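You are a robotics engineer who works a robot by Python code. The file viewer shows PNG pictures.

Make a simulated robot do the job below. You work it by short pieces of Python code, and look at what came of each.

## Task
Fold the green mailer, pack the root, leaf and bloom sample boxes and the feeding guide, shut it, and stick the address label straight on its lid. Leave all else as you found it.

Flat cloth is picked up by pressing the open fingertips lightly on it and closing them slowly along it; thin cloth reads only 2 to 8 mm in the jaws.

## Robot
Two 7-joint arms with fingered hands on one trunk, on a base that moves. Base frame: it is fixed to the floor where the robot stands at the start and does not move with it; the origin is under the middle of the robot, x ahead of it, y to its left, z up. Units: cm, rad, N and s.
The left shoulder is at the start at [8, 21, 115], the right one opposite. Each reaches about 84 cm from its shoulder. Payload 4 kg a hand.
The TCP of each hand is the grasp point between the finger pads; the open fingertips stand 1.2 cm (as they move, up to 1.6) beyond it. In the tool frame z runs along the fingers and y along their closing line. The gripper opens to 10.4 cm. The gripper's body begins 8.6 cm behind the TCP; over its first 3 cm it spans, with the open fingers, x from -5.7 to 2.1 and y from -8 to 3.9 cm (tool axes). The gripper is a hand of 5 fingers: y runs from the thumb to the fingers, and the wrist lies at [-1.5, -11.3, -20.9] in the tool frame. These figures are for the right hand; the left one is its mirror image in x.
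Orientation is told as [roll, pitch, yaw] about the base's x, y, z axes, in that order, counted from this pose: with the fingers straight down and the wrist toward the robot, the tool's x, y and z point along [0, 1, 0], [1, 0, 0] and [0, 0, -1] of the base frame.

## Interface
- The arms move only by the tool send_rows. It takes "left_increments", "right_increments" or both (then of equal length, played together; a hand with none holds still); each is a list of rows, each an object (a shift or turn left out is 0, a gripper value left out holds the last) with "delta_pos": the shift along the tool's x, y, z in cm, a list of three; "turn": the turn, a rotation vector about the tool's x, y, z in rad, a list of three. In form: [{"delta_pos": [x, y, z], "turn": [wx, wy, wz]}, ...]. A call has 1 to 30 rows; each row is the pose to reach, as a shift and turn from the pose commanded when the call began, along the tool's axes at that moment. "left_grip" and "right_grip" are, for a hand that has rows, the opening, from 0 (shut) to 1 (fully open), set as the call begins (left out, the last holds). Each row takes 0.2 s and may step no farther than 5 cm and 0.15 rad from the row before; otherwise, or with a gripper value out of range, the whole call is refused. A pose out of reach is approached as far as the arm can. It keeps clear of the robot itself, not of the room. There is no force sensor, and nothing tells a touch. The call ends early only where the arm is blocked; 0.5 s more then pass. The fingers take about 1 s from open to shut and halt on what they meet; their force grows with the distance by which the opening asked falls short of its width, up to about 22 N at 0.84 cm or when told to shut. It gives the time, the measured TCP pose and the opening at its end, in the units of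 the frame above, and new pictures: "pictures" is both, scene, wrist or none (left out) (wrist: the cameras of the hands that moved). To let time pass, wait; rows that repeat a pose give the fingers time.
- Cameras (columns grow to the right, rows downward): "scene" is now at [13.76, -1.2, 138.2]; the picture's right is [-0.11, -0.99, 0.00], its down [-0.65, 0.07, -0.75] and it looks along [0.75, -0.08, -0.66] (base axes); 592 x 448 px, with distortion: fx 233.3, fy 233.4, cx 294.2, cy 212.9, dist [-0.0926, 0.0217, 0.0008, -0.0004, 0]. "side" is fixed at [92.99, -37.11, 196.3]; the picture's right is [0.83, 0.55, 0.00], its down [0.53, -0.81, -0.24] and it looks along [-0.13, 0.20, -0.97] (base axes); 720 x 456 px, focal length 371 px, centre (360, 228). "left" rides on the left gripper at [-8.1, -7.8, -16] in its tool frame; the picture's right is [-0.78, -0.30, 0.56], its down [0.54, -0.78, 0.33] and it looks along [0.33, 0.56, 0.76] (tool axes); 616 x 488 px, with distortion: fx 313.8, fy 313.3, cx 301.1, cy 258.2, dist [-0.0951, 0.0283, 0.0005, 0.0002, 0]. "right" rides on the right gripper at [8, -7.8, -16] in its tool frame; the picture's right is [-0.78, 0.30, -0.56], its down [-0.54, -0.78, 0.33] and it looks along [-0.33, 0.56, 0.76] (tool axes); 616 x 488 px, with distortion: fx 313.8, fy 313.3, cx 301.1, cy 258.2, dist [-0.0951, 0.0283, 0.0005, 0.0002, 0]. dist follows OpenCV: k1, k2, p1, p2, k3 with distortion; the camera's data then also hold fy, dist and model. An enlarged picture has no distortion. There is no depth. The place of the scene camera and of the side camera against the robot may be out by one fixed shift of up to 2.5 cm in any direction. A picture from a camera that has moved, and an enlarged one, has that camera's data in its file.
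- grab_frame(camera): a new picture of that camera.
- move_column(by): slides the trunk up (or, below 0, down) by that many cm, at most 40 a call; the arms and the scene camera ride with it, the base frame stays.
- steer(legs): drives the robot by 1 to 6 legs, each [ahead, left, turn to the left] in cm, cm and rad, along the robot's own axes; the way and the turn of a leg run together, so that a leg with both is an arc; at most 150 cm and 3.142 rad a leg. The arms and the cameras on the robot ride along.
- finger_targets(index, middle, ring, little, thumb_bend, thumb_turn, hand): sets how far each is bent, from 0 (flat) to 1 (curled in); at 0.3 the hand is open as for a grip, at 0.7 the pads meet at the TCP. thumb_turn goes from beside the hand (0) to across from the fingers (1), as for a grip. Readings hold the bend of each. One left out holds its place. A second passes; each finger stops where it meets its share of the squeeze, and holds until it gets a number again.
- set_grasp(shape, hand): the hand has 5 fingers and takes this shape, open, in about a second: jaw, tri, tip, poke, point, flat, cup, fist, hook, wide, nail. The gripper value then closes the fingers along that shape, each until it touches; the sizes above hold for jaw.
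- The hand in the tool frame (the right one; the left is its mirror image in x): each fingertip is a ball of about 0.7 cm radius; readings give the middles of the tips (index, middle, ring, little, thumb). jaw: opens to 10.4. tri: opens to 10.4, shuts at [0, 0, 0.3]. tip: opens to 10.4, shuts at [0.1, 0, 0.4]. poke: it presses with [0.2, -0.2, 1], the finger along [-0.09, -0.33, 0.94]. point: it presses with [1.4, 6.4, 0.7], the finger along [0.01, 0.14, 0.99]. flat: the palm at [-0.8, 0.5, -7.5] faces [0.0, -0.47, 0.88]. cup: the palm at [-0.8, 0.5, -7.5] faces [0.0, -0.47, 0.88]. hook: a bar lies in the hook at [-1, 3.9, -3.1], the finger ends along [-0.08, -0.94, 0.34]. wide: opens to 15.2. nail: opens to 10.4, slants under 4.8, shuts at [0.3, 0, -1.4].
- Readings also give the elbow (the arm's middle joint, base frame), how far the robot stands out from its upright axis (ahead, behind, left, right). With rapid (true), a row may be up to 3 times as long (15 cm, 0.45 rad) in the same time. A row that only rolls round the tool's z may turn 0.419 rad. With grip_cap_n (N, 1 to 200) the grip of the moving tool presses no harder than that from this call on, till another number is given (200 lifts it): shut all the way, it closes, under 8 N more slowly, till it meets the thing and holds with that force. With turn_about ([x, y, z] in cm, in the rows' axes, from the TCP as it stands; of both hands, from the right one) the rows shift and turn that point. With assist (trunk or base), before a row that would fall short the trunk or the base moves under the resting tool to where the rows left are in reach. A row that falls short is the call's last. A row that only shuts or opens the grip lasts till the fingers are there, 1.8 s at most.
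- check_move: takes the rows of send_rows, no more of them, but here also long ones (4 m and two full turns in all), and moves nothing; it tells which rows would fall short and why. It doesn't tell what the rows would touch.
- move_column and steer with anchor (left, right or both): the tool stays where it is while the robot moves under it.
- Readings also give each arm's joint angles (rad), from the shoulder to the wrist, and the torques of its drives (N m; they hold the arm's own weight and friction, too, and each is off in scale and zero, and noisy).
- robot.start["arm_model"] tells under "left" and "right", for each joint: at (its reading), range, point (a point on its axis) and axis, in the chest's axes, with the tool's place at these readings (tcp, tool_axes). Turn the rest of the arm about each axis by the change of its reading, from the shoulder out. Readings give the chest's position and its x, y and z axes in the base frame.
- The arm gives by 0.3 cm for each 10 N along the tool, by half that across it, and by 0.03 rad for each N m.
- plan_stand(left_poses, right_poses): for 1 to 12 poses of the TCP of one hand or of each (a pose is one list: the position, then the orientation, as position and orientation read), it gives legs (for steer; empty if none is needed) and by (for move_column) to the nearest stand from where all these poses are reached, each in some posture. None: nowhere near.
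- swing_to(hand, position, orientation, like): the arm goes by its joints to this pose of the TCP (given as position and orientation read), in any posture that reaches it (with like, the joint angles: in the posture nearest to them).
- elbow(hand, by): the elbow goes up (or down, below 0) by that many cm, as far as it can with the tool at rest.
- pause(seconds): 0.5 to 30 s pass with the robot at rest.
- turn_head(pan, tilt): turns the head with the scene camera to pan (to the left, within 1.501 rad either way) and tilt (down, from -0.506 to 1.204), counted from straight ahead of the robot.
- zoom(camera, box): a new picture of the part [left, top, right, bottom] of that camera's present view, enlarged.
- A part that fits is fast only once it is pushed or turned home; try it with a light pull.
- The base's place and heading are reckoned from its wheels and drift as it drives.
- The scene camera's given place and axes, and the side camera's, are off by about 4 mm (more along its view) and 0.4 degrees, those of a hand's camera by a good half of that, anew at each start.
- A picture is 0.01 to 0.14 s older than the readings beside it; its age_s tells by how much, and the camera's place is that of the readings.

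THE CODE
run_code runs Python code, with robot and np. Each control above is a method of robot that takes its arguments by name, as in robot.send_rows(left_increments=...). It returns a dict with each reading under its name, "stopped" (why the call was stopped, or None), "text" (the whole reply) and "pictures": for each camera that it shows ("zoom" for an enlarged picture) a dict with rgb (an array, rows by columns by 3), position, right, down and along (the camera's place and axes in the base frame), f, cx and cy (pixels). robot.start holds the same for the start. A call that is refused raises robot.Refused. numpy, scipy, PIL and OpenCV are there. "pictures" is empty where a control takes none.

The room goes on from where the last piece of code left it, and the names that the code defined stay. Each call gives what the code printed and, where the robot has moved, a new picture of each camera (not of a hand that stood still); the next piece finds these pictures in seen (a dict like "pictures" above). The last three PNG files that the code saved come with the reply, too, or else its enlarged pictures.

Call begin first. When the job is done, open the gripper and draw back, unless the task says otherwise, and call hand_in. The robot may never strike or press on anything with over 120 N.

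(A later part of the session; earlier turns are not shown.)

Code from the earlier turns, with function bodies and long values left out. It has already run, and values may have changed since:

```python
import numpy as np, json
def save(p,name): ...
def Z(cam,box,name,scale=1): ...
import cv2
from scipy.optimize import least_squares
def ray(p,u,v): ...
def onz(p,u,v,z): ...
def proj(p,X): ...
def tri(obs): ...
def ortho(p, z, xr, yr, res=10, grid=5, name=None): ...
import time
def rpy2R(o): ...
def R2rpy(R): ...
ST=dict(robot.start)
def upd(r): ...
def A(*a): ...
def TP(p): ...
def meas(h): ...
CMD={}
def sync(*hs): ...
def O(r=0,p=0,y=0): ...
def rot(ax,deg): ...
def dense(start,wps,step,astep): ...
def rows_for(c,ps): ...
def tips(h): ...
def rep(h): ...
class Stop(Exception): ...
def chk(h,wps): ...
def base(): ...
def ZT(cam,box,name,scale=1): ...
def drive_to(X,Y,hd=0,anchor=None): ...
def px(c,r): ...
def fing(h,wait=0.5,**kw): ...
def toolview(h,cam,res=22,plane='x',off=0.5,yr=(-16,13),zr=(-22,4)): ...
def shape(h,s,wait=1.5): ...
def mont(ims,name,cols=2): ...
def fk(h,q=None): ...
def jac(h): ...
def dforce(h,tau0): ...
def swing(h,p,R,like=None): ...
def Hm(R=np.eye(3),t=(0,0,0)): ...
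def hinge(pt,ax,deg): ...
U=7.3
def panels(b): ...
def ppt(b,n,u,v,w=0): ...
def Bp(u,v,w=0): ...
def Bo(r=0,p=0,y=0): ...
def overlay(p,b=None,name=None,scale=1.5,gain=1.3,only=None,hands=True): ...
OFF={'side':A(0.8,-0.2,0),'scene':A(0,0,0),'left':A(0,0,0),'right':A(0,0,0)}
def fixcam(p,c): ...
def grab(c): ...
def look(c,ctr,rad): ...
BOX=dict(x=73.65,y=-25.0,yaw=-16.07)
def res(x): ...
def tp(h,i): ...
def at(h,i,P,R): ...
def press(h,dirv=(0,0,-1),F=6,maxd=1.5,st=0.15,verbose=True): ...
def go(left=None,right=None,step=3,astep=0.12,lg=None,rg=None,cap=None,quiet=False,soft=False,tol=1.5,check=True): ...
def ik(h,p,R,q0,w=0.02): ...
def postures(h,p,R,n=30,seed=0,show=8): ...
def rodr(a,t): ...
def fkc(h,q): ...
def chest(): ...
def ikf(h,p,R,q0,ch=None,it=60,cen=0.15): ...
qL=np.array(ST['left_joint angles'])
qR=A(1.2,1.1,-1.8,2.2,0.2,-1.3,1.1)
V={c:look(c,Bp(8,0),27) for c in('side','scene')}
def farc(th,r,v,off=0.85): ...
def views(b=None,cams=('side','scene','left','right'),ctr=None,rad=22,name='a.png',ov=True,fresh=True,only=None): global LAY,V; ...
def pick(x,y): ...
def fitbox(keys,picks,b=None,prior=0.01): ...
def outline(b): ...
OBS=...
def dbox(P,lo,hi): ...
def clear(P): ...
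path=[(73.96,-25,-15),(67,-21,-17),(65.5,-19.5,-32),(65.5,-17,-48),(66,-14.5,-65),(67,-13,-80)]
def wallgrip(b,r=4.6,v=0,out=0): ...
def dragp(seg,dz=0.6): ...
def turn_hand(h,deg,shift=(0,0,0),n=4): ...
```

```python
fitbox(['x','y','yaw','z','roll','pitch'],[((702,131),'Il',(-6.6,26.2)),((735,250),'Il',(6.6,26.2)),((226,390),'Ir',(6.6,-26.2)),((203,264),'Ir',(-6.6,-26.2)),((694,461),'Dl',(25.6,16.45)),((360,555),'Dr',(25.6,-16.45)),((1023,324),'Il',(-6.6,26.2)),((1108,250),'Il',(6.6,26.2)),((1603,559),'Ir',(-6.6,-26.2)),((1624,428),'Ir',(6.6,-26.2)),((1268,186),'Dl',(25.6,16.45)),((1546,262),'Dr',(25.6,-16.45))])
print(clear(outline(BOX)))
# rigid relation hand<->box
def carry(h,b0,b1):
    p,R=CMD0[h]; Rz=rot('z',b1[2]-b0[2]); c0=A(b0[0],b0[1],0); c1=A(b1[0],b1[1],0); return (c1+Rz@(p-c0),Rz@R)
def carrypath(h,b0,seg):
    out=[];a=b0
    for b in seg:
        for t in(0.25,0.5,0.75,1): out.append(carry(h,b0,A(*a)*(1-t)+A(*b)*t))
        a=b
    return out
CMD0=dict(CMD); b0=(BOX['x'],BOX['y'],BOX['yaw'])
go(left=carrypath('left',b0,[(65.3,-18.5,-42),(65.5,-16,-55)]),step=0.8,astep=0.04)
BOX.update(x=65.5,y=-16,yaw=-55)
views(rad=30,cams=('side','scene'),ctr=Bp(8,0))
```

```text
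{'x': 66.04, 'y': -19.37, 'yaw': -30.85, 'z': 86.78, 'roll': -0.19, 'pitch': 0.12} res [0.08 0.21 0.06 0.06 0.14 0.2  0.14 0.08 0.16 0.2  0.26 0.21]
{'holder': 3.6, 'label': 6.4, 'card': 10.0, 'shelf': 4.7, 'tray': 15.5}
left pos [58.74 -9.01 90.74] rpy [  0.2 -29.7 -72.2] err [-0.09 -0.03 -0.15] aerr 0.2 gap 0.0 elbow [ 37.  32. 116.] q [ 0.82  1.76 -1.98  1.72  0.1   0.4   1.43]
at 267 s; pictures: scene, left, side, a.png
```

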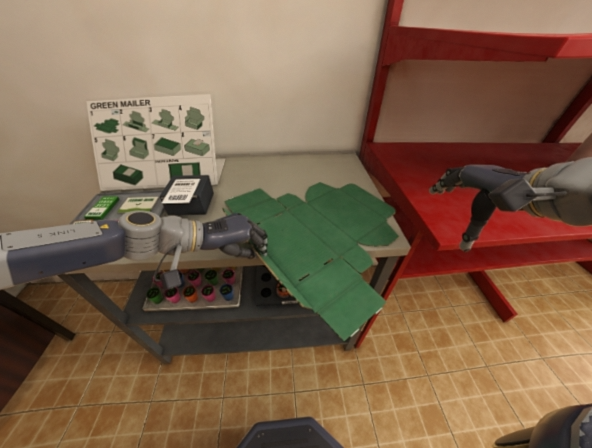

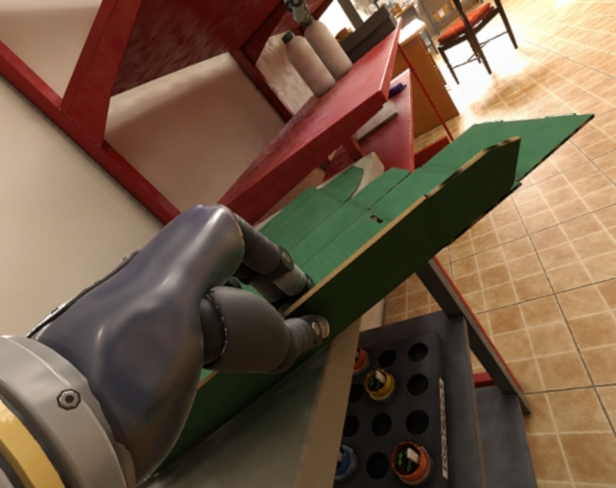

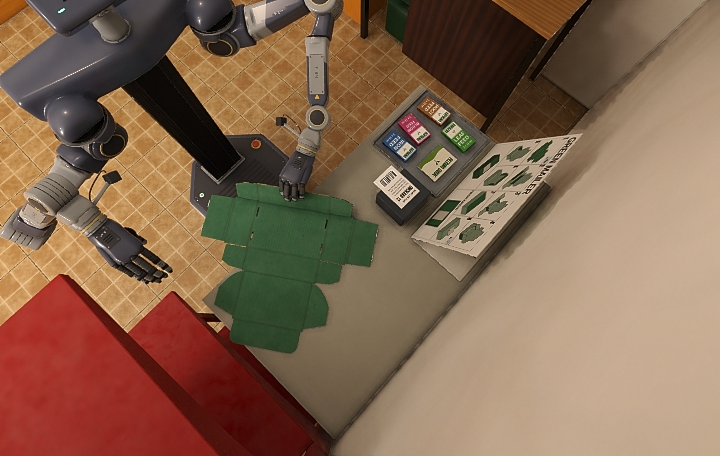

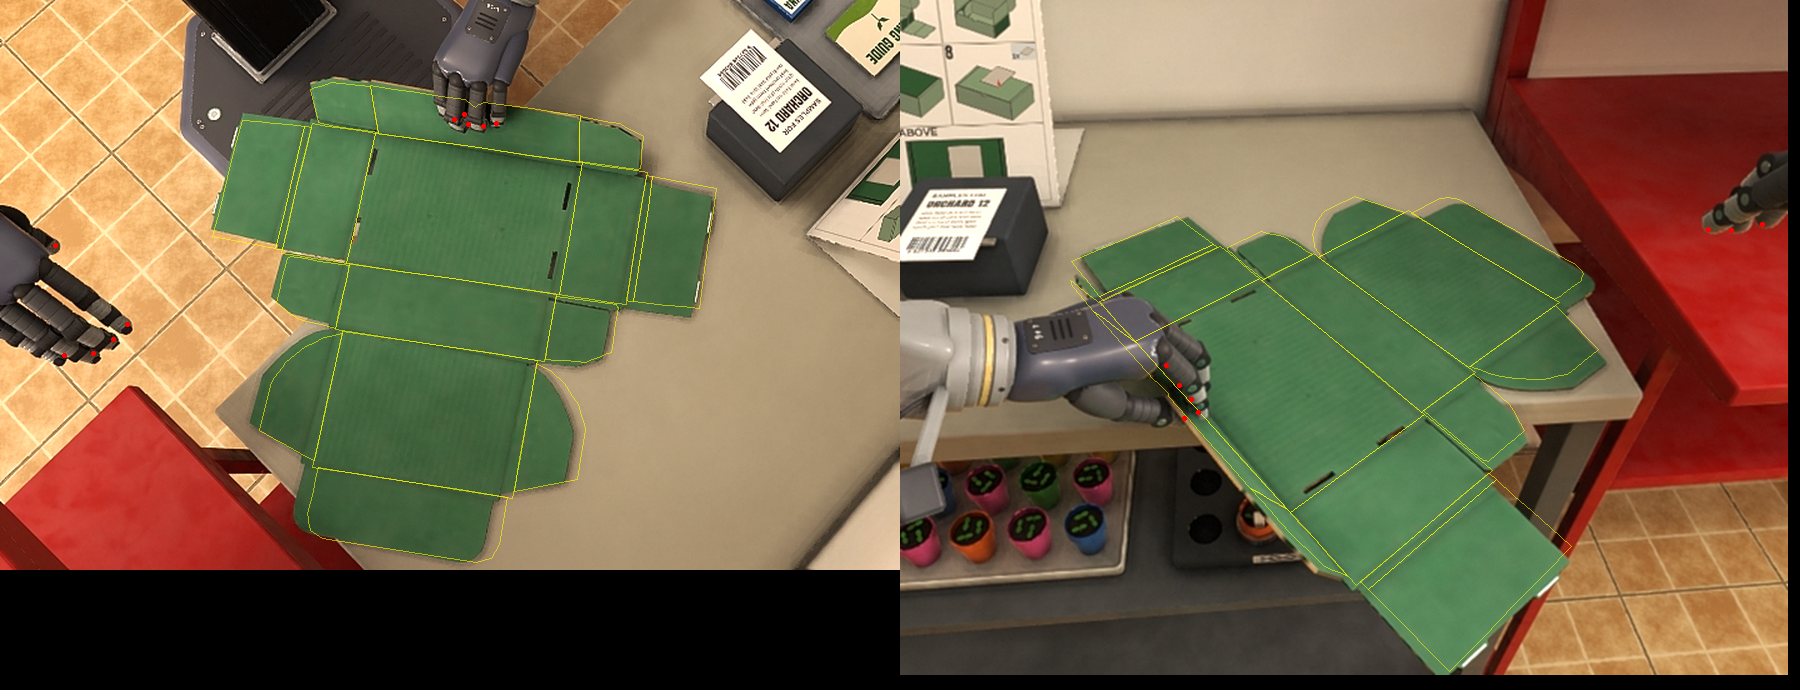

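```python
CMD0=dict(CMD); b0=(65.3,-16.1,-56.8)
go(left=carrypath('left',b0,[(65.8,-13.8,-62),(66.7,-12.3,-79)]),step=0.8,astep=0.04)
go(left=(CMD['left'][0]+A(0,0,-0.45),CMD['left'][1]))
go(left=CMD['left'],lg=0.4); upd(robot.pause(seconds=0.5))
p,R=CMD['left']; go(left=(p-R[:,2]*6,R),step=1.5)
BOX.update(x=66.7,y=-12.3,yaw=-79,z=86.3,roll=0,pitch=0,F=61)
views(rad=30,ctr=Bp(8,0))
```

```text
left pos [63.28 -3.41 90.65] rpy [  0.2 -29.8 -94.8] err [-0.12 -0.15 -0.24] aerr 0.4 gap 0.0 elbow [ 40.  29. 113.] q [ 0.65  1.68 -1.99  1.11 -0.02  1.18  1.37]
left pos [63.34 -3.29 90.37] rpy [  0.1 -29.8 -94.8] err [-0.06 -0.03 -0.07] aerr 0.4 gap 0.0 elbow [ 41.  29. 113.] q [ 0.65  1.67 -1.99  1.1  -0.03  1.18  1.37]
left pos [63.34 -3.29 90.39] rpy [  0.2 -29.8 -94.8] err [-0.06 -0.03 -0.05] aerr 0.4 gap 4.01 elbow [ 41.  29. 113.] q [ 0.65  1.67 -1.99  1.1  -0.03  1.18  1.37]
left pos [63.42 -0.42 95.54] rpy [  0.2 -29.8 -94.8] err [-0.2  -0.13 -0.11] aerr 0.4 gap 4.03 elbow [ 39.  30. 116.] q [ 0.71  1.76 -1.95  1.09 -0.01  1.28  1.43]
at 274 s; pictures: scene, left, side, a.png
```

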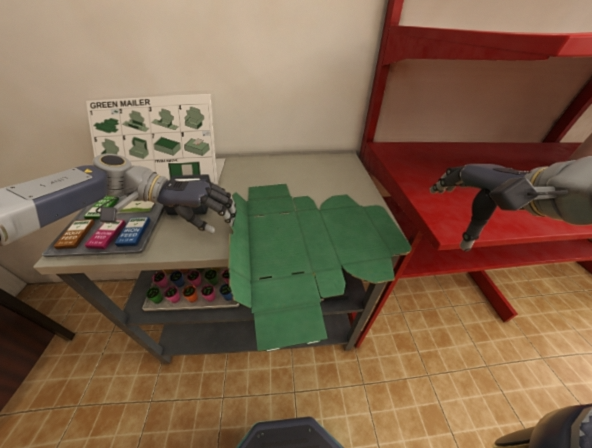

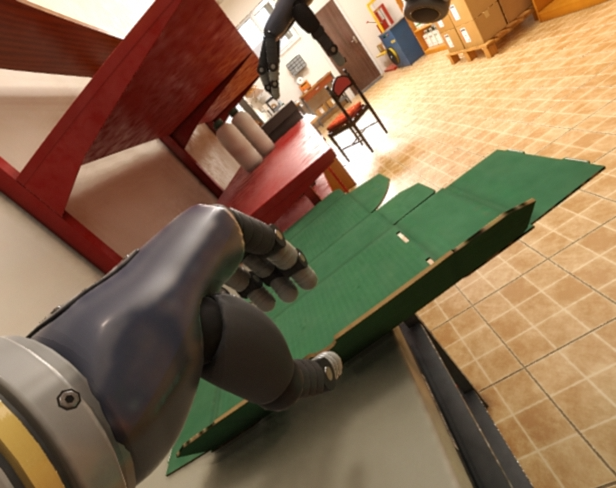

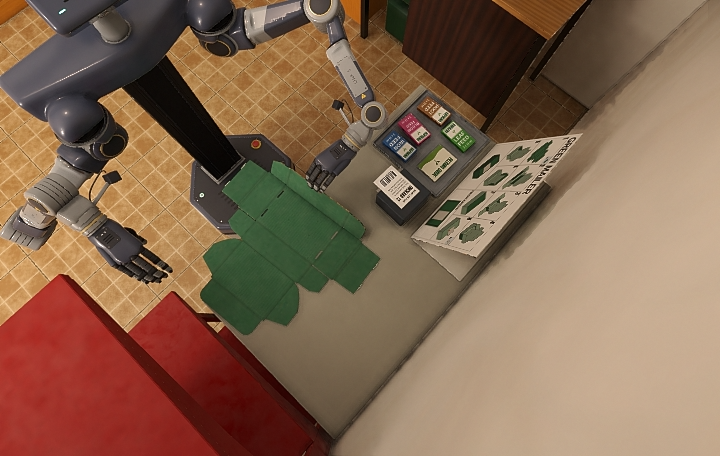

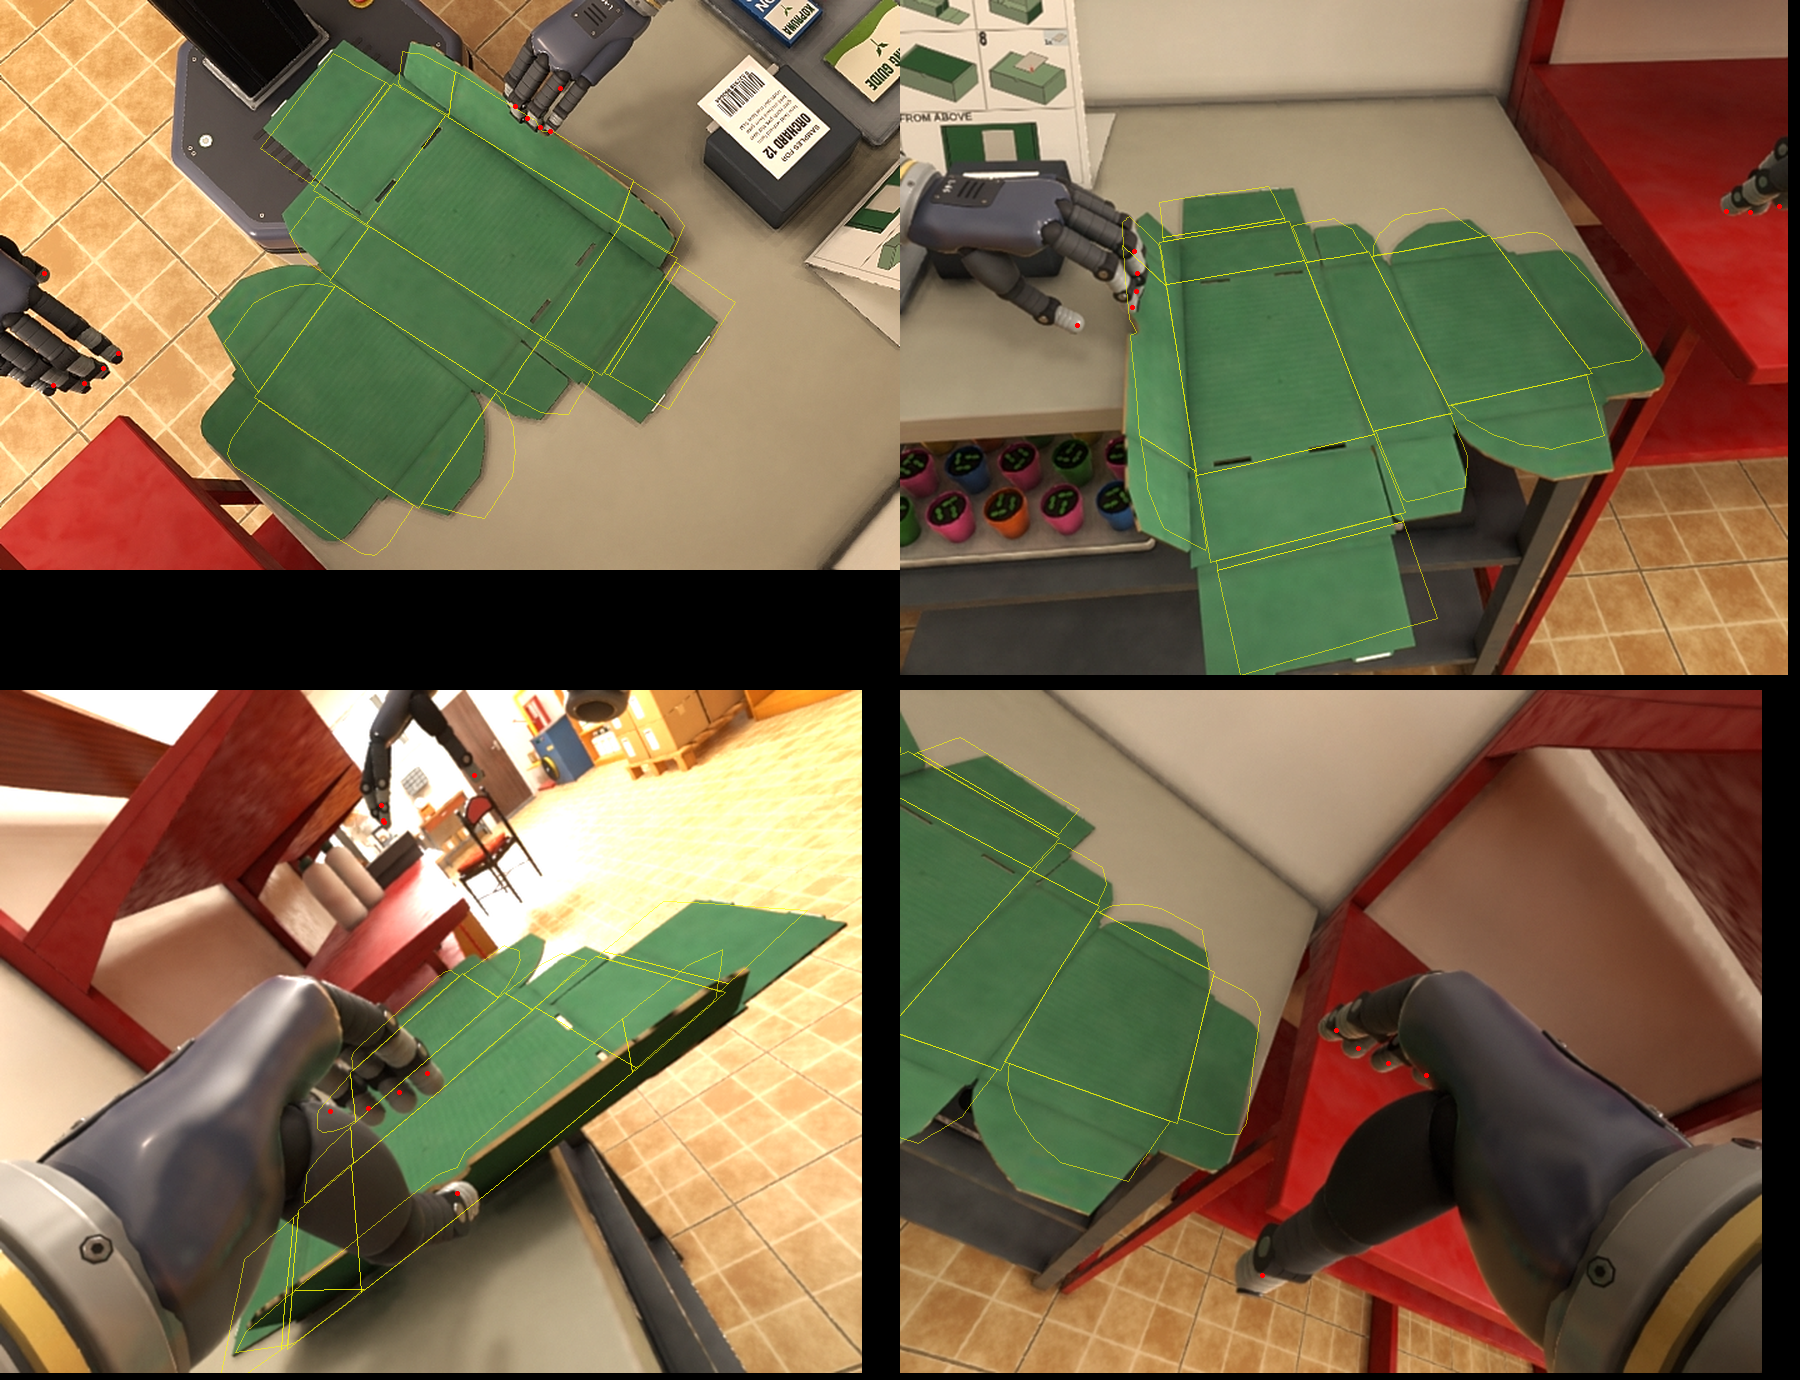

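```python
def gmask(p):
    im=np.asarray(p['rgb']).astype(float); r,g,b=im[...,0],im[...,1],im[...,2]
    return ((g-r)/(g+r+12)).astype(np.float32)
def samples(b,ds=0.8):
    S=[]
    for n,(M,poly) in panels(b).items():
        q=np.array(poly+[poly[0]],float)
        for i in range(len(poly)):
            L=np.linalg.norm(q[i+1]-q[i]); k=int(L/ds)
            for j in range(k): S.append((n,q[i]+(q[i+1]-q[i])*(j+.5)/k,(q[i+1]-q[i])/L))
    return S
def w3(P,names,uv):
    out=np.zeros((len(names),3))
    for n in set(names):
        i=names==n; M=P[n][0]; out[i]=uv[i]@M[:3,:2].T+M[:3,3]
    return out
def rmask(p,b,ss=2):
    H,W=p['rgb'].shape[:2]; m=np.zeros((H*ss,W*ss),np.uint8)
    for n,(M,poly) in panels(b).items():
        q=np.array([(M@A(u,v,0,1))[:3] for u,v in poly+[poly[0]]]); q=np.concatenate([np.linspace(q[i],q[i+1],4) for i in range(len(q)-1)])
        if ((q-p['position'])@p['along']).min()<2: continue
        cv2.fillPoly(m,[np.round((proj(p,q)+.5)*ss-.5).astype(np.int32)],1)
    return cv2.morphologyEx(m,cv2.MORPH_CLOSE,np.ones((7,7),np.uint8))
def autofit(keys,cams=('side','scene'),b=None,ranges=(2.5,1.5,0.8,0.5,0.35),verbose=True):
    b=b or BOX; S=samples(b); names=np.array([s[0] for s in S]); uv=np.array([s[1] for s in S]); tg=np.array([s[2] for s in S])
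    G={c:gmask(V[c]) for c in cams}
    for rg in ranges:
        P=panels(b); X=w3(P,names,uv); X2=w3(P,names,uv+tg*0.1); C=[]
        for c in cams:
            p=V[c]; H,W=G[c].shape; m=rmask(p,b); dep=(X-p['position'])@p['along']
            x=proj(p,X); t=proj(p,X2)-x; t/=np.linalg.norm(t,axis=1)[:,None]+1e-9; nn=np.stack([t[:,1],-t[:,0]],1)
            def M_(y):
                yy=np.round((y+.5)*2-.5).astype(int); return m[np.clip(yy[:,1],0,2*H-1),np.clip(yy[:,0],0,2*W-1)]
            a,bb=M_(x+nn*2.5),M_(x-nn*2.5); nn[a>bb]*=-1
            ok=(a!=bb)&(dep>5)&(x[:,0]>5)&(x[:,0]<W-5)&(x[:,1]>5)&(x[:,1]<H-5)
            idx=np.where(ok)[0]; im=np.asarray(p['rgb']).astype(np.float32); I=[];T=[]
            for i in idx:
                R_=max(3,rg*p['f']/dep[i]); s=np.arange(-R_-3,R_+3.01,0.5); pts=(x[i]+s[:,None]*nn[i]).astype(np.float32)
                g=cv2.remap(G[c],pts[None,:,0],pts[None,:,1],cv2.INTER_LINEAR,borderMode=cv2.BORDER_REPLICATE)[0]
                cr=np.where((g[:-1]>0.04)&(g[1:]<=0.04))[0]; cr=[k for k in cr if 5<=k<len(s)-6 and g[k-5]>0.09 and g[k+6]<0.0]
                if not cr: continue
                k=min(cr,key=lambda k:abs(s[k])); po=pts[k+6]; col=im[int(np.clip(po[1],0,H-1)),int(np.clip(po[0],0,W-1))]
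                if (col[0]-col[2])/(col[0]+col[2]+1)<0.09: continue
                I.append(i);T.append(x[i]+nn[i]*(s[k]+0.25))
            if I: C.append((p,np.array(I),np.array(T),nn[I],dep[I]/p['f']))
        x0=np.array([b.get(k,0.) for k in keys],float)
        def f(z):
            bb=dict(b); bb.update(zip(keys,z)); X=w3(panels(bb),names,uv)
            return np.concatenate([((proj(p,X[I])-T)*N).sum(1)*sc for p,I,T,N,sc in C]+[0.003*(z-x0)])
        s=least_squares(f,x0,loss='cauchy',f_scale=rg/4); b.update({k:round(float(v),2) for k,v in zip(keys,s.x)})
    if verbose: print({k:b[k] for k in keys},'n',[len(c[1]) for c in C],'med %.2f'%np.median(np.abs(s.fun)))
t0=time.time(); autofit(['x','y','yaw','F']); print(time.time()-t0)
bb=dict(BOX); autofit(['x','y','yaw'],cams=('right','left'),b=bb)
views(fresh=False)
print(Bp(12.5,-11.1),Bp(12.5,-9))
```

```text
{'x': 65.87, 'y': -12.84, 'yaw': -84.17, 'F': 57.77} n [205, 188] med 0.09
0.9757578372955322
{'x': 66.23, 'y': -12.36, 'yaw': -84.91} n [137, 147] med 0.11
[ 56.1 -26.4  86.3] [ 58.19 -26.19  86.3 ]
at 274 s; pictures: a.png
```

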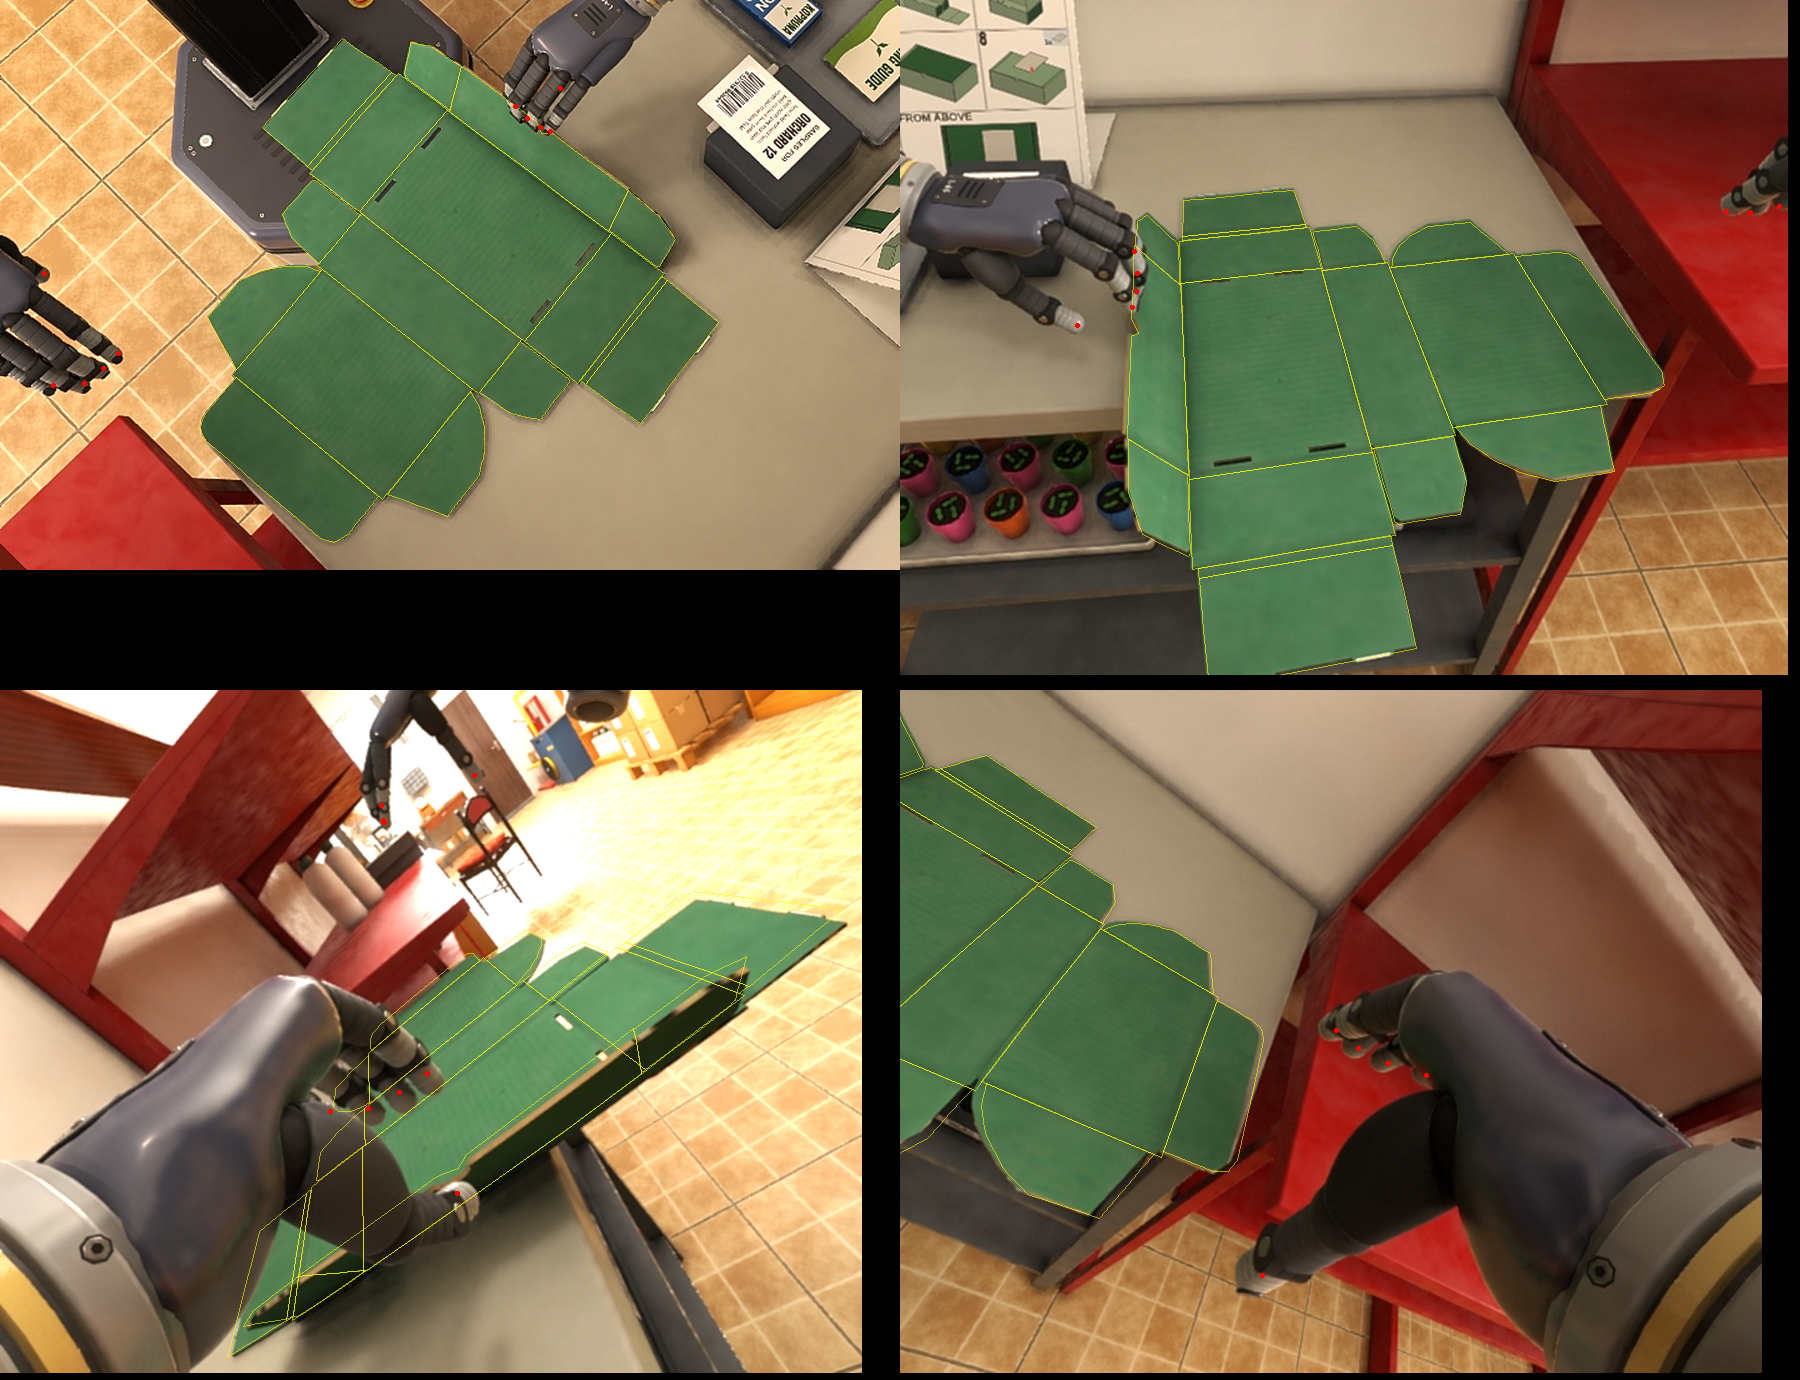

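```python
MCP=np.array([[0.9,3.0,-7.9],[-1.1,3.3,-7.7],[-2.9,2.6,-8.0],[-4.6,1.6,-8.6],[1.0,-2.8,-9.3]])
LEN=[(4.6,4.15),(4.9,4.45),(4.7,4.35),(3.9,3.9),(4.7,5.3)]
FN=['index','middle','ring','little','thumb']
def hand_local(h,tt=None):
    tt=np.array(ST[h+'_fingertips'] if tt is None else tt,float).copy(); mx=A(-1,1,1) if h=='left' else A(1,1,1); tt*=mx
    S=[];Lb=[]
    def cap(a,b,r,l,r2=None,skip=0):
        n=max(2,int(np.linalg.norm(A(*b)-A(*a))/0.7)+1)
        for t in np.linspace(0,1,n)[:n-skip]: S.append(np.r_[A(*a)*(1-t)+A(*b)*t,r*(1-t)+(r2 or r)*t]);Lb.append(l)
    for i in range(5):
        m=MCP[i];t=tt[i];l1,l2=LEN[i];d=np.linalg.norm(t-m);e=(t-m)/d
        l2=min(l2,max(3.3 if i<4 else 4.4,d-l1+0.55*(l1+l2-d)+ (0.0)))if d<l1+l2 else d-l1
        a=np.clip((l1**2-l2**2+d*d)/(2*d),-l1,l1);hh=np.sqrt(max(0,l1*l1-a*a))
        n=np.cross(e,A(1,0,0))*(1 if i<4 else -1); n/=np.linalg.norm(n)
        j=m+e*a+n*hh; mid=(j+t)/2; 
        bul=np.sqrt(max(0,(LEN[i][1]/2)**2-(np.linalg.norm(t-j)/2)**2)); n2=np.cross((t-j)/np.linalg.norm(t-j),A(1,0,0))*(1 if i<4 else -1); mid=mid+n2*bul
        cap(m,j,0.95 if i<4 else 1.4,FN[i]+'1',0.9 if i<4 else 1.1); cap(j,mid,0.85,FN[i]+'2'); cap(mid,t,0.8,FN[i]+'2',0.72,skip=1); S.append(np.r_[t,0.72]);Lb.append(FN[i]+'T')
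        if i<4: cap((-1.5+(m[0]+1.8)*0.55,-5,-11.7),m+A(0,-0.5,-0.5),1.7,'palm',1.25)
    cap((-1.5,-7.3,-15),(-1.5,-11.3,-20.9),3.6,'wrist',4.6); cap((1,-8.3,-16.5),(7,-8.3,-16.8),1.0,'cam'); S.append(np.r_[8.5,-8.5,-17,2.6]);Lb.append('cam')
    S=np.array(S);S[:,:3]*=mx; return S,np.array(Lb)
def hand_world(h,pose,tt=None):
    S,Lb=hand_local(h,tt); return np.c_[pose[0]+S[:,:3]@pose[1].T,S[:,3]],Lb
def pdist(S,M,poly):
    q=(S[:,:3]-M[:3,3])@M[:3,:3]; ct=np.array(poly,np.float32).reshape(-1,1,2)
    d2=np.array([max(0,-cv2.pointPolygonTest(ct,(float(a),float(b)),True)) for a,b in q[:,:2]])
    return np.hypot(d2,q[:,2])-S[:,3]-0.1
OBS['table']=((60.8,-48.2,82.5),(114,50,86.2)); OBS['upper']=((55.5,-200,120),(115,-49.5,133))
def coll(h,pose,b=None,tt=None,lim=1.2,other=None,ott=None):
    b=b or BOX; S,Lb=hand_world(h,pose,tt); out=[]
    for n,(M,poly) in panels(b).items():
        d=pdist(S,M,poly); T=np.char.endswith(Lb,'T')
        for msk in (T,~T):
            i=np.argmin(np.where(msk,d,99))
            if d[i]<lim: out.append('%s-%s %.1f'%(n,Lb[i],d[i]))
    for k,(lo,hi) in OBS.items():
        d=np.linalg.norm(np.maximum(0,np.maximum(A(*lo)-S[:,:3],S[:,:3]-A(*hi))),axis=1)-S[:,3]; i=d.argmin()
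        if d[i]<(lim if k=='table' else 2.5): out.append('%s-%s %.1f'%(k.upper(),Lb[i],d[i]))
    if other is not None:
        S2,L2=hand_world('left' if h=='right' else 'right',other,ott); D=np.linalg.norm(S[:,None,:3]-S2[None,:,:3],axis=2)-S[:,3:4]-S2[None,:,3]
        i,j=np.unravel_index(D.argmin(),D.shape)
        if D[i,j]<3: out.append('HAND %s-%s %.1f'%(Lb[i],L2[j],D[i,j]))
    return '; '.join(out)
def mir(t): return np.array(t,float)*A(-1,1,1)
PT0=np.array([[1.23,9.91,-2.81],[-0.94,-0.65,-5.68],[-2.52,-1.02,-6.31],[-3.66,-1.05,-6.72],[1.71,2.97,-2.62]])
POINT=np.array([[1.39,6.22,-0.01],[-1.05,-0.7,-5.84],[-2.52,-0.87,-6.33],[-3.7,-0.99,-6.55],[1.85,3.13,-2.67]])
POKE=np.array([[0.28,0.03,0.23],[-0.87,-0.44,-4.72],[-2.46,-0.71,-5.59],[-3.86,-0.86,-6.14],[0.62,-0.31,-4.14]])
FLAT=np.array([[1.22,9.57,-2.55],[-1.07,10.63,-2.14],[-3.25,9.76,-2.35],[-5.51,7.62,-3.62],[4.14,5.59,-4.66]])
def JAW(g):
    y=0.7+g*5.2; return np.array([[0.6,y,0.37],[-1.1,y,0.4],[-2.75,y+.1,0],[-4.25,0.9+g*4.8,-1.2-0.7*g],[0,-y,0.27]])
def barc(th,r,v,off=0.85):
    t=np.radians(th); return Bp(U+r*np.cos(t)+off*np.sin(t),v,r*np.sin(t)-off*np.cos(t))
plan1=[(-12,5.6,-8.3,-47,8),(0,5.6,-8.3,-47,8),(15,5.6,-8.3,-45,14),(30,5.6,-8,-42,20),(45,5.6,-7,-38,25),(60,5.6,-6,-34,28),(80,5.6,-5,-28,32),(98,5.6,-5,-22,35)]
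LH=(Bp(1.5,-3,1.0),Bo(0,0,8))
for th,r_,v,pt,yw in plan1:
    ps=at('right',PT0[0],barc(th,r_,v),O(0,pt,yw)); b=dict(BOX,B=max(th,0))
    s=''
    for bx in (4,10): q,e,m,el=ikf('right',*ps,qR,(A(bx,-12,109),0)); s+=' [%d: e%.1f m%.2f]'%(bx,e,m)
    print(th,s,coll('right',ps,b,PT0,other=LH,ott=mir(JAW(0.12))),'| L:',coll('left',LH,b,mir(JAW(0.12))))
print(ikf('left',*LH,qL,(A(4,-12,109),0)))
```

```text
-12  [4: e0.0 m0.24] [10: e0.4 m0.00] B-indexT 1.2; B-index2 0.7; EBr-index2 0.9; TABLE-indexT 1.2 | L: base-middleT -0.2; base-middle2 0.1; TABLE-middleT -0.0
0  [4: e0.0 m0.25] [10: e0.0 m0.01] B-indexT 0.0; B-index2 -0.4; L-indexT 0.9; L-index2 0.5; EBr-index2 -0.2; Dr-index2 0.8; TABLE-indexT 1.2 | L: base-middleT -0.2; base-middle2 0.1; TABLE-middleT -0.0
15  [4: e0.0 m0.30] [10: e0.0 m0.06] B-indexT 0.0; B-index2 -0.4; L-indexT 0.9; L-index2 0.2; EBr-index2 -0.1; Dr-index2 0.5 | L: base-middleT -0.2; base-middle2 0.1; TABLE-middleT -0.0
30  [4: e0.0 m0.39] [10: e0.0 m0.16] B-indexT 0.0; B-index2 -0.2; L-indexT 0.9; L-index2 0.1; EBr-index2 0.0; Dr-index2 0.4 | L: base-middleT -0.2; base-middle2 0.1; TABLE-middleT -0.0
45  [4: e0.0 m0.43] [10: e0.0 m0.31] B-indexT 0.0; B-index2 -0.0; L-indexT 0.9; L-index2 0.1; EBr-index1 0.6; Dr-index2 0.5 | L: base-middleT -0.2; base-middle2 0.1; TABLE-middleT -0.0
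60  [4: e0.0 m0.52] [10: e0.0 m0.36] B-indexT 0.0; B-index2 0.1; L-indexT 0.9; L-index2 0.3; Dr-index1 1.0 | L: base-middleT -0.2; base-middle2 0.1; TABLE-middleT -0.0
80  [4: e0.0 m0.61] [10: e0.0 m0.45] B-indexT 0.0; B-index2 0.3; L-indexT 0.9; L-index2 0.6 | L: base-middleT -0.2; base-middle2 0.1; TABLE-middleT -0.0
98  [4: e0.0 m0.66] [10: e0.0 m0.44] B-indexT 0.0; B-index2 0.5; L-indexT 0.9; L-index2 0.8; HAND indexT-index1 1.6 | L: base-middleT -0.2; base-middle2 0.1; B-middle1 0.5; L-index1 0.4; TABLE-middleT -0.0
(array([ 0.18,  1.34, -1.13,  0.94,  1.52, -1.26, -0.69]), np.float64(2.4703013447185985e-14), np.float64(0.7430651828150696), array([ 39.84,  16.1 , 101.32]))
at 274 s; pictures: none, as the robot has not moved
```

```python
go(left=[(A(63.4,1,100),CMD['left'][1]),(A(66,-8,101),Bo(0,0,12))],lg=0.12)
shape('right','point',1); fing('right',index=0.0,wait=1)
drive_to(5,-12)
r=upd(robot.turn_head(pan=0,tilt=0.68))
def locate(keys=('x','y','yaw'),cams=('side','scene'),rad=28,ctr=None):
    for c in cams: V[c]=look(c,Bp(5,0,3) if ctr is None else ctr,rad) if c in('side','scene') else grab(c)
    autofit(list(keys),cams=cams)
def fitcam(c,b=None):
    bb=dict(b or BOX); V[c]=look(c,Bp(5,0,3),28) if c in('side','scene') else grab(c); autofit(['x','y','yaw'],cams=(c,),b=bb); return bb
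go(left=(Bp(1.5,-3,9),Bo(0,0,8)),right=at('right',PT0[0],Bp(16,-22,10),O(0,-25,5)))
for c in('side','scene','left','right'): fitcam(c)
print(ST['right_fingertips'])
```

```text
left pos [ 66.07  -8.08 100.98] rpy [  0.2  -0.1 -72.2] err [ 0.07 -0.08 -0.02] aerr 0.2 gap 1.25 elbow [ 43.  24. 118.] q [ 0.48  1.87 -1.53  1.19 -0.97  1.15  2.56]
None (array([  4.97, -11.61]), np.float64(0.2291831180523279))
right hand would fall short: row 5, 6, 7, 8 (row 5: the arm would meet the robot's body; short by 2.9 cm and 0.035 rad; the last pose is in reach with the trunk moved by 10.0 cm; with assist the robot looks for a place from which the rows are in reach)
left fingertips at the last pose, as now bent (base frame): [[58.9, -26.8, 95.0], [60.6, -26.7, 95.0], [62.3, -26.6, 95.4], [63.8, -26.7, 96.6], [59.3, -24.0, 95.1]]
right fingertips at the last pose, as now bent (base frame): [[39.6, -38.5, 96.2], [28.5, -39.8, 94.5], [28.0, -41.2, 94.8], [27.6, -42.4, 95.2], [33.5, -37.4, 93.3]]
Traceback (most recent call last):
  File "code34", line 10, in <module>
    go(left=(Bp(1.5,-3,9),Bo(0,0,8)),right=at('right',PT0[0],Bp(16,-22,10),O(0,-25,5)))
    ~~^^^^^^^^^^^^^^^^^^^^^^^^^^^^^^^^^^^^^^^^^^^^^^^^^^^^^^^^^^^^^^^^^^^^^^^^^^^^^^^^^
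  File "code17", line 14, in go
    if 'fall short' in t: print(t); raise Stop('would fall short')
                                    ^^^^^^^^^^^^^^^^^^^^^^^^^^^^^^
Stop: would fall short
at 285 s; pictures: scene, right, left, side
```

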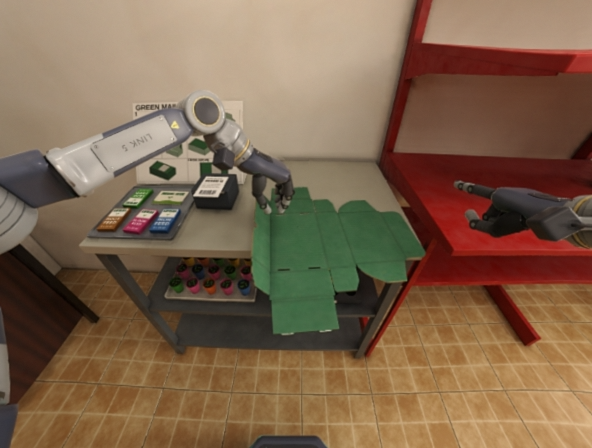

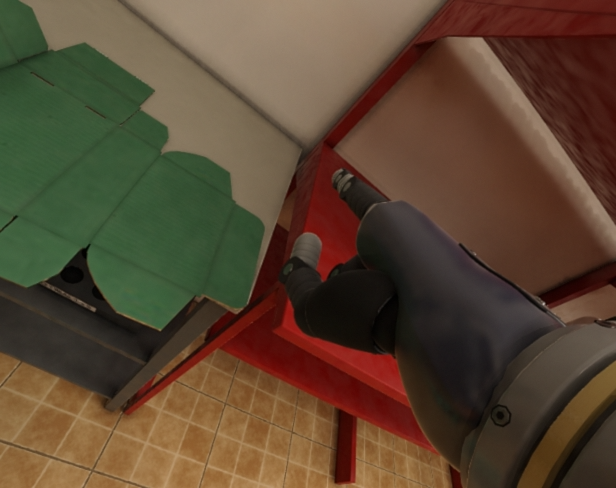

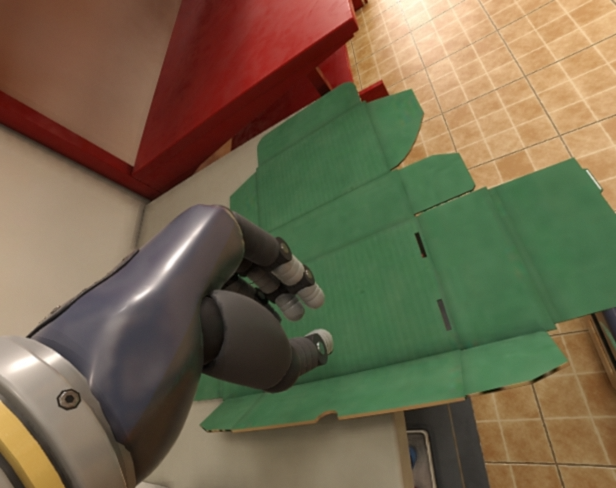

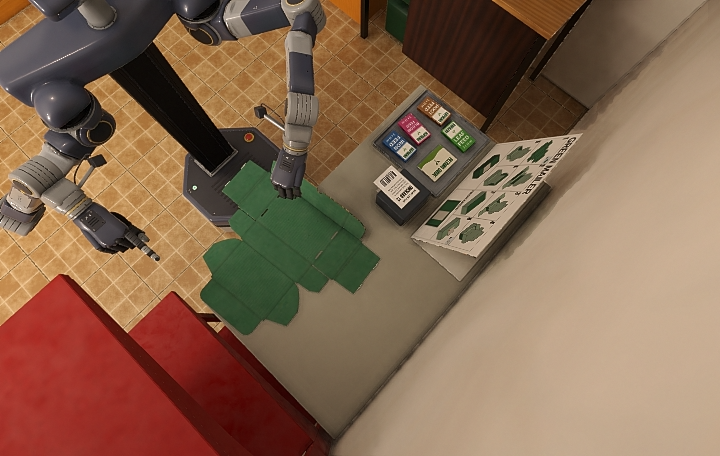

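```python
go(left=(Bp(1.5,-3,9),Bo(0,0,8)))
for c in('side','scene','left','right'): fitcam(c)
print(ST['right_fingertips'])
def pathcoll(h,wps,tt=None,b=None,lim=1.2,other=True,step=2):
    o=CMD['left' if h=='right' else 'right'] if other else None; last=None
    for i,ps in enumerate(dense(CMD[h],wps,step,0.15)):
        s=coll(h,ps,b,tt,lim,other=o)
        if s and s!=last: print(' ',i,ps[0],s)
        last=s
w=[at('right',0,A(55,-44,102),O(0,-25,35)),at('right',0,A(53,-44,90),O(0,-35,35)),at('right',0,A(53,-42,82.5),O(0,-45,25)),at('right',0,barc(-25,5.6,-9)+A(-2,0,-0.7),O(0,-47,8))]
pathcoll('right',w); print(chk('right',w))
```

```text
left pos [ 62.95 -14.62  95.44] rpy [  0.1   0.2 -76. ] err [-0.09  0.01  0.14] aerr 0.3 gap 1.25 elbow [ 41.  19. 115.] q [ 0.25  1.76 -1.62  1.01 -1.02  1.09  2.49]
{'x': 65.85, 'y': -12.83, 'yaw': -84.2} n [189] med 0.03
{'x': 66.09, 'y': -12.76, 'yaw': -83.78} n [177] med 0.06
{'x': 65.8, 'y': -12.26, 'yaw': -84.35} n [82] med 0.05
{'x': 65.75, 'y': -12.29, 'yaw': -85.03} n [123] med 0.11
[[1.21, 9.86, -2.68], [-0.97, -0.65, -5.7], [-2.49, -0.96, -6.35], [-3.69, -1.04, -6.66], [1.82, 3.13, -2.65]]
  12 [ 48.47 -48.85  84.04] SHELF-little1 2.4
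every row is in reach
right fingertips at the last pose, as now bent (base frame): [[50.9, -35.2, 82.5], [41.3, -37.1, 76.8], [40.8, -38.5, 77.0], [40.4, -39.7, 77.2], [46.3, -34.4, 77.5]]
at 286 s; pictures: scene, left, side, 348_zoom.png, 350_zoom.png
```

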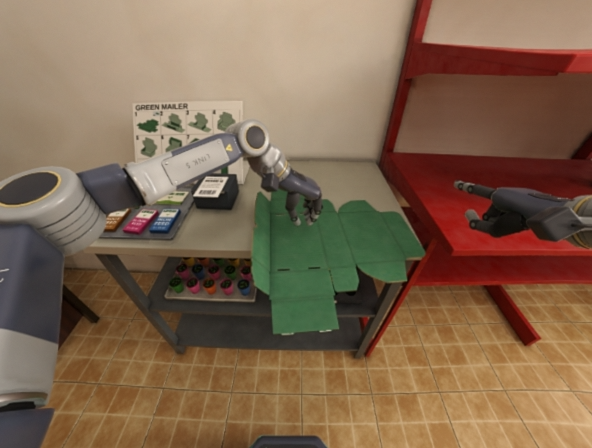

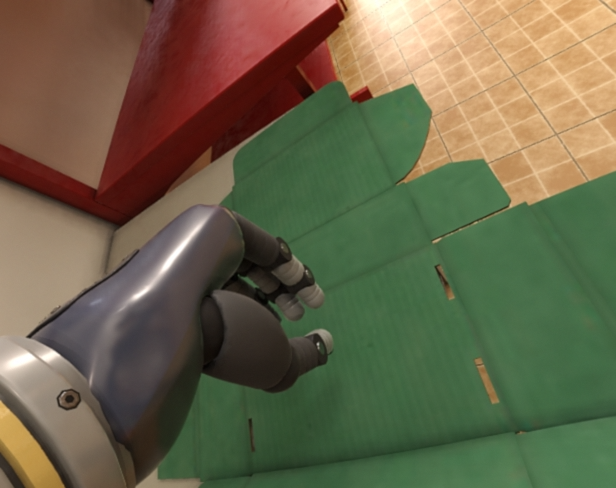

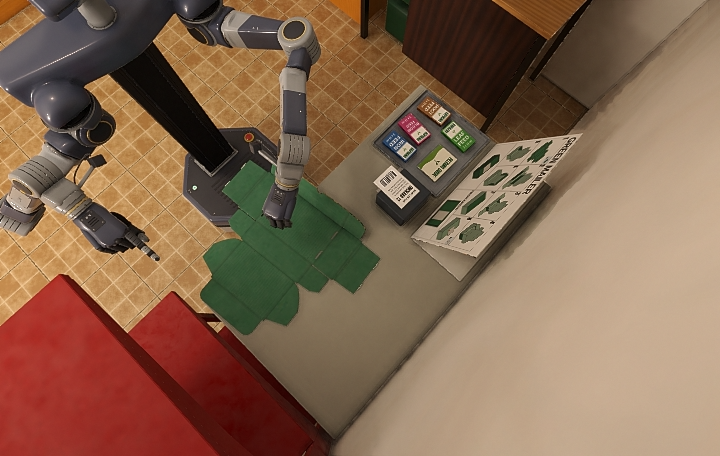

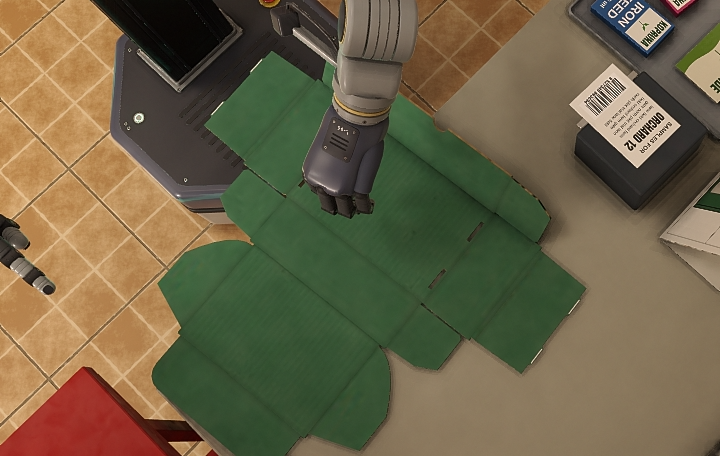

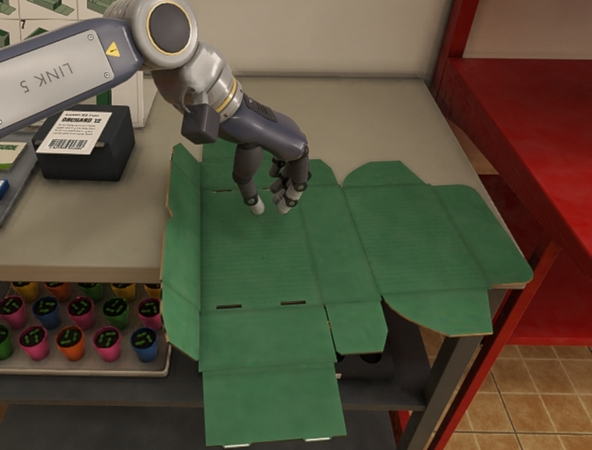

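```python
OFF['side']=OFF['side']+A(0,0.45,0); OFF['scene']=OFF['scene']+A(-0.25,0.4,0); BOX.update(x=65.83,y=-12.35,yaw=-84.3)
go(left=(Bp(1.5,-3,1.7),Bo(0,0,8)),step=2); press('left',F=17)
w=[at('right',0,A(55,-43,102),O(0,-25,35)),at('right',0,A(52,-43,90),O(0,-35,35)),at('right',0,A(52,-42,82.5),O(0,-45,25)),at('right',0,barc(-25,5.6,-9)+A(-2,0,-0.7),O(0,-47,8))]
go(right=w,step=2.5); sync('right')
def brow(rows): return [at('right',0,barc(th,r_,v),O(0,pt,yw)) for th,r_,v,pt,yw in rows]
go(right=brow(plan1[:1]),step=1.0); print(tips('right')[0])
go(right=brow(plan1[1:5]),step=0.7,astep=0.05); print(ST['right_fingertips'][0])
BOX['B']=42; views(rad=26,ctr=Bp(8,0,5))
```

```text
left pos [ 62.89 -14.29  88.12] rpy [  0.1   0.2 -76. ] err [-0.11 -0.15  0.12] aerr 0.4 gap 1.25 elbow [ 41.  19. 112.] q [ 0.27  1.63 -1.68  1.05 -1.07  0.97  2.45]
left press [(0.15, 0.4), (0.3, 0.8), (0.45, 1.6), (0.6, 0.8), (0.75, 0.4), (0.9, 5.9), (1.05, 7.5), (1.2, 11.0), (1.35, 13.9), (1.5, 17.0)] tips z [87.38 87.19 87.6  88.81 87.3 ]
right pos [ 51.57 -27.17  73.26] rpy [ -0.5 -47.2   8.7] err [ 0.05 -0.1  -0.16] aerr 0.5 gap 5.29 elbow [  9. -12.  89.] q [ 1.43 -0.74 -0.62  1.8   1.3  -0.92 -1.97]
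right pos [ 54.43 -27.72  75.3 ] rpy [  0.2 -47.2   7.7] err [ 0.15 -0.14  0.03] aerr 0.2 gap 5.29 elbow [ 10. -12.  88.] q [ 1.5  -0.7  -0.76  1.82  1.19 -0.86 -1.84]
[ 58.96 -25.89  84.35]
right pos [ 55.1  -28.55  81.38] rpy [  0.5 -37.2  24.3] err [ 0.1  -0.02 -0.1 ] aerr 0.9 gap 5.16 elbow [ 11. -26.  80.] q [ 1.54 -0.2  -1.12  1.97  0.86 -1.07 -1.03]
[0.61, 9.61, -2.43]
at 303 s; pictures: scene, right, left, side, a.png
```

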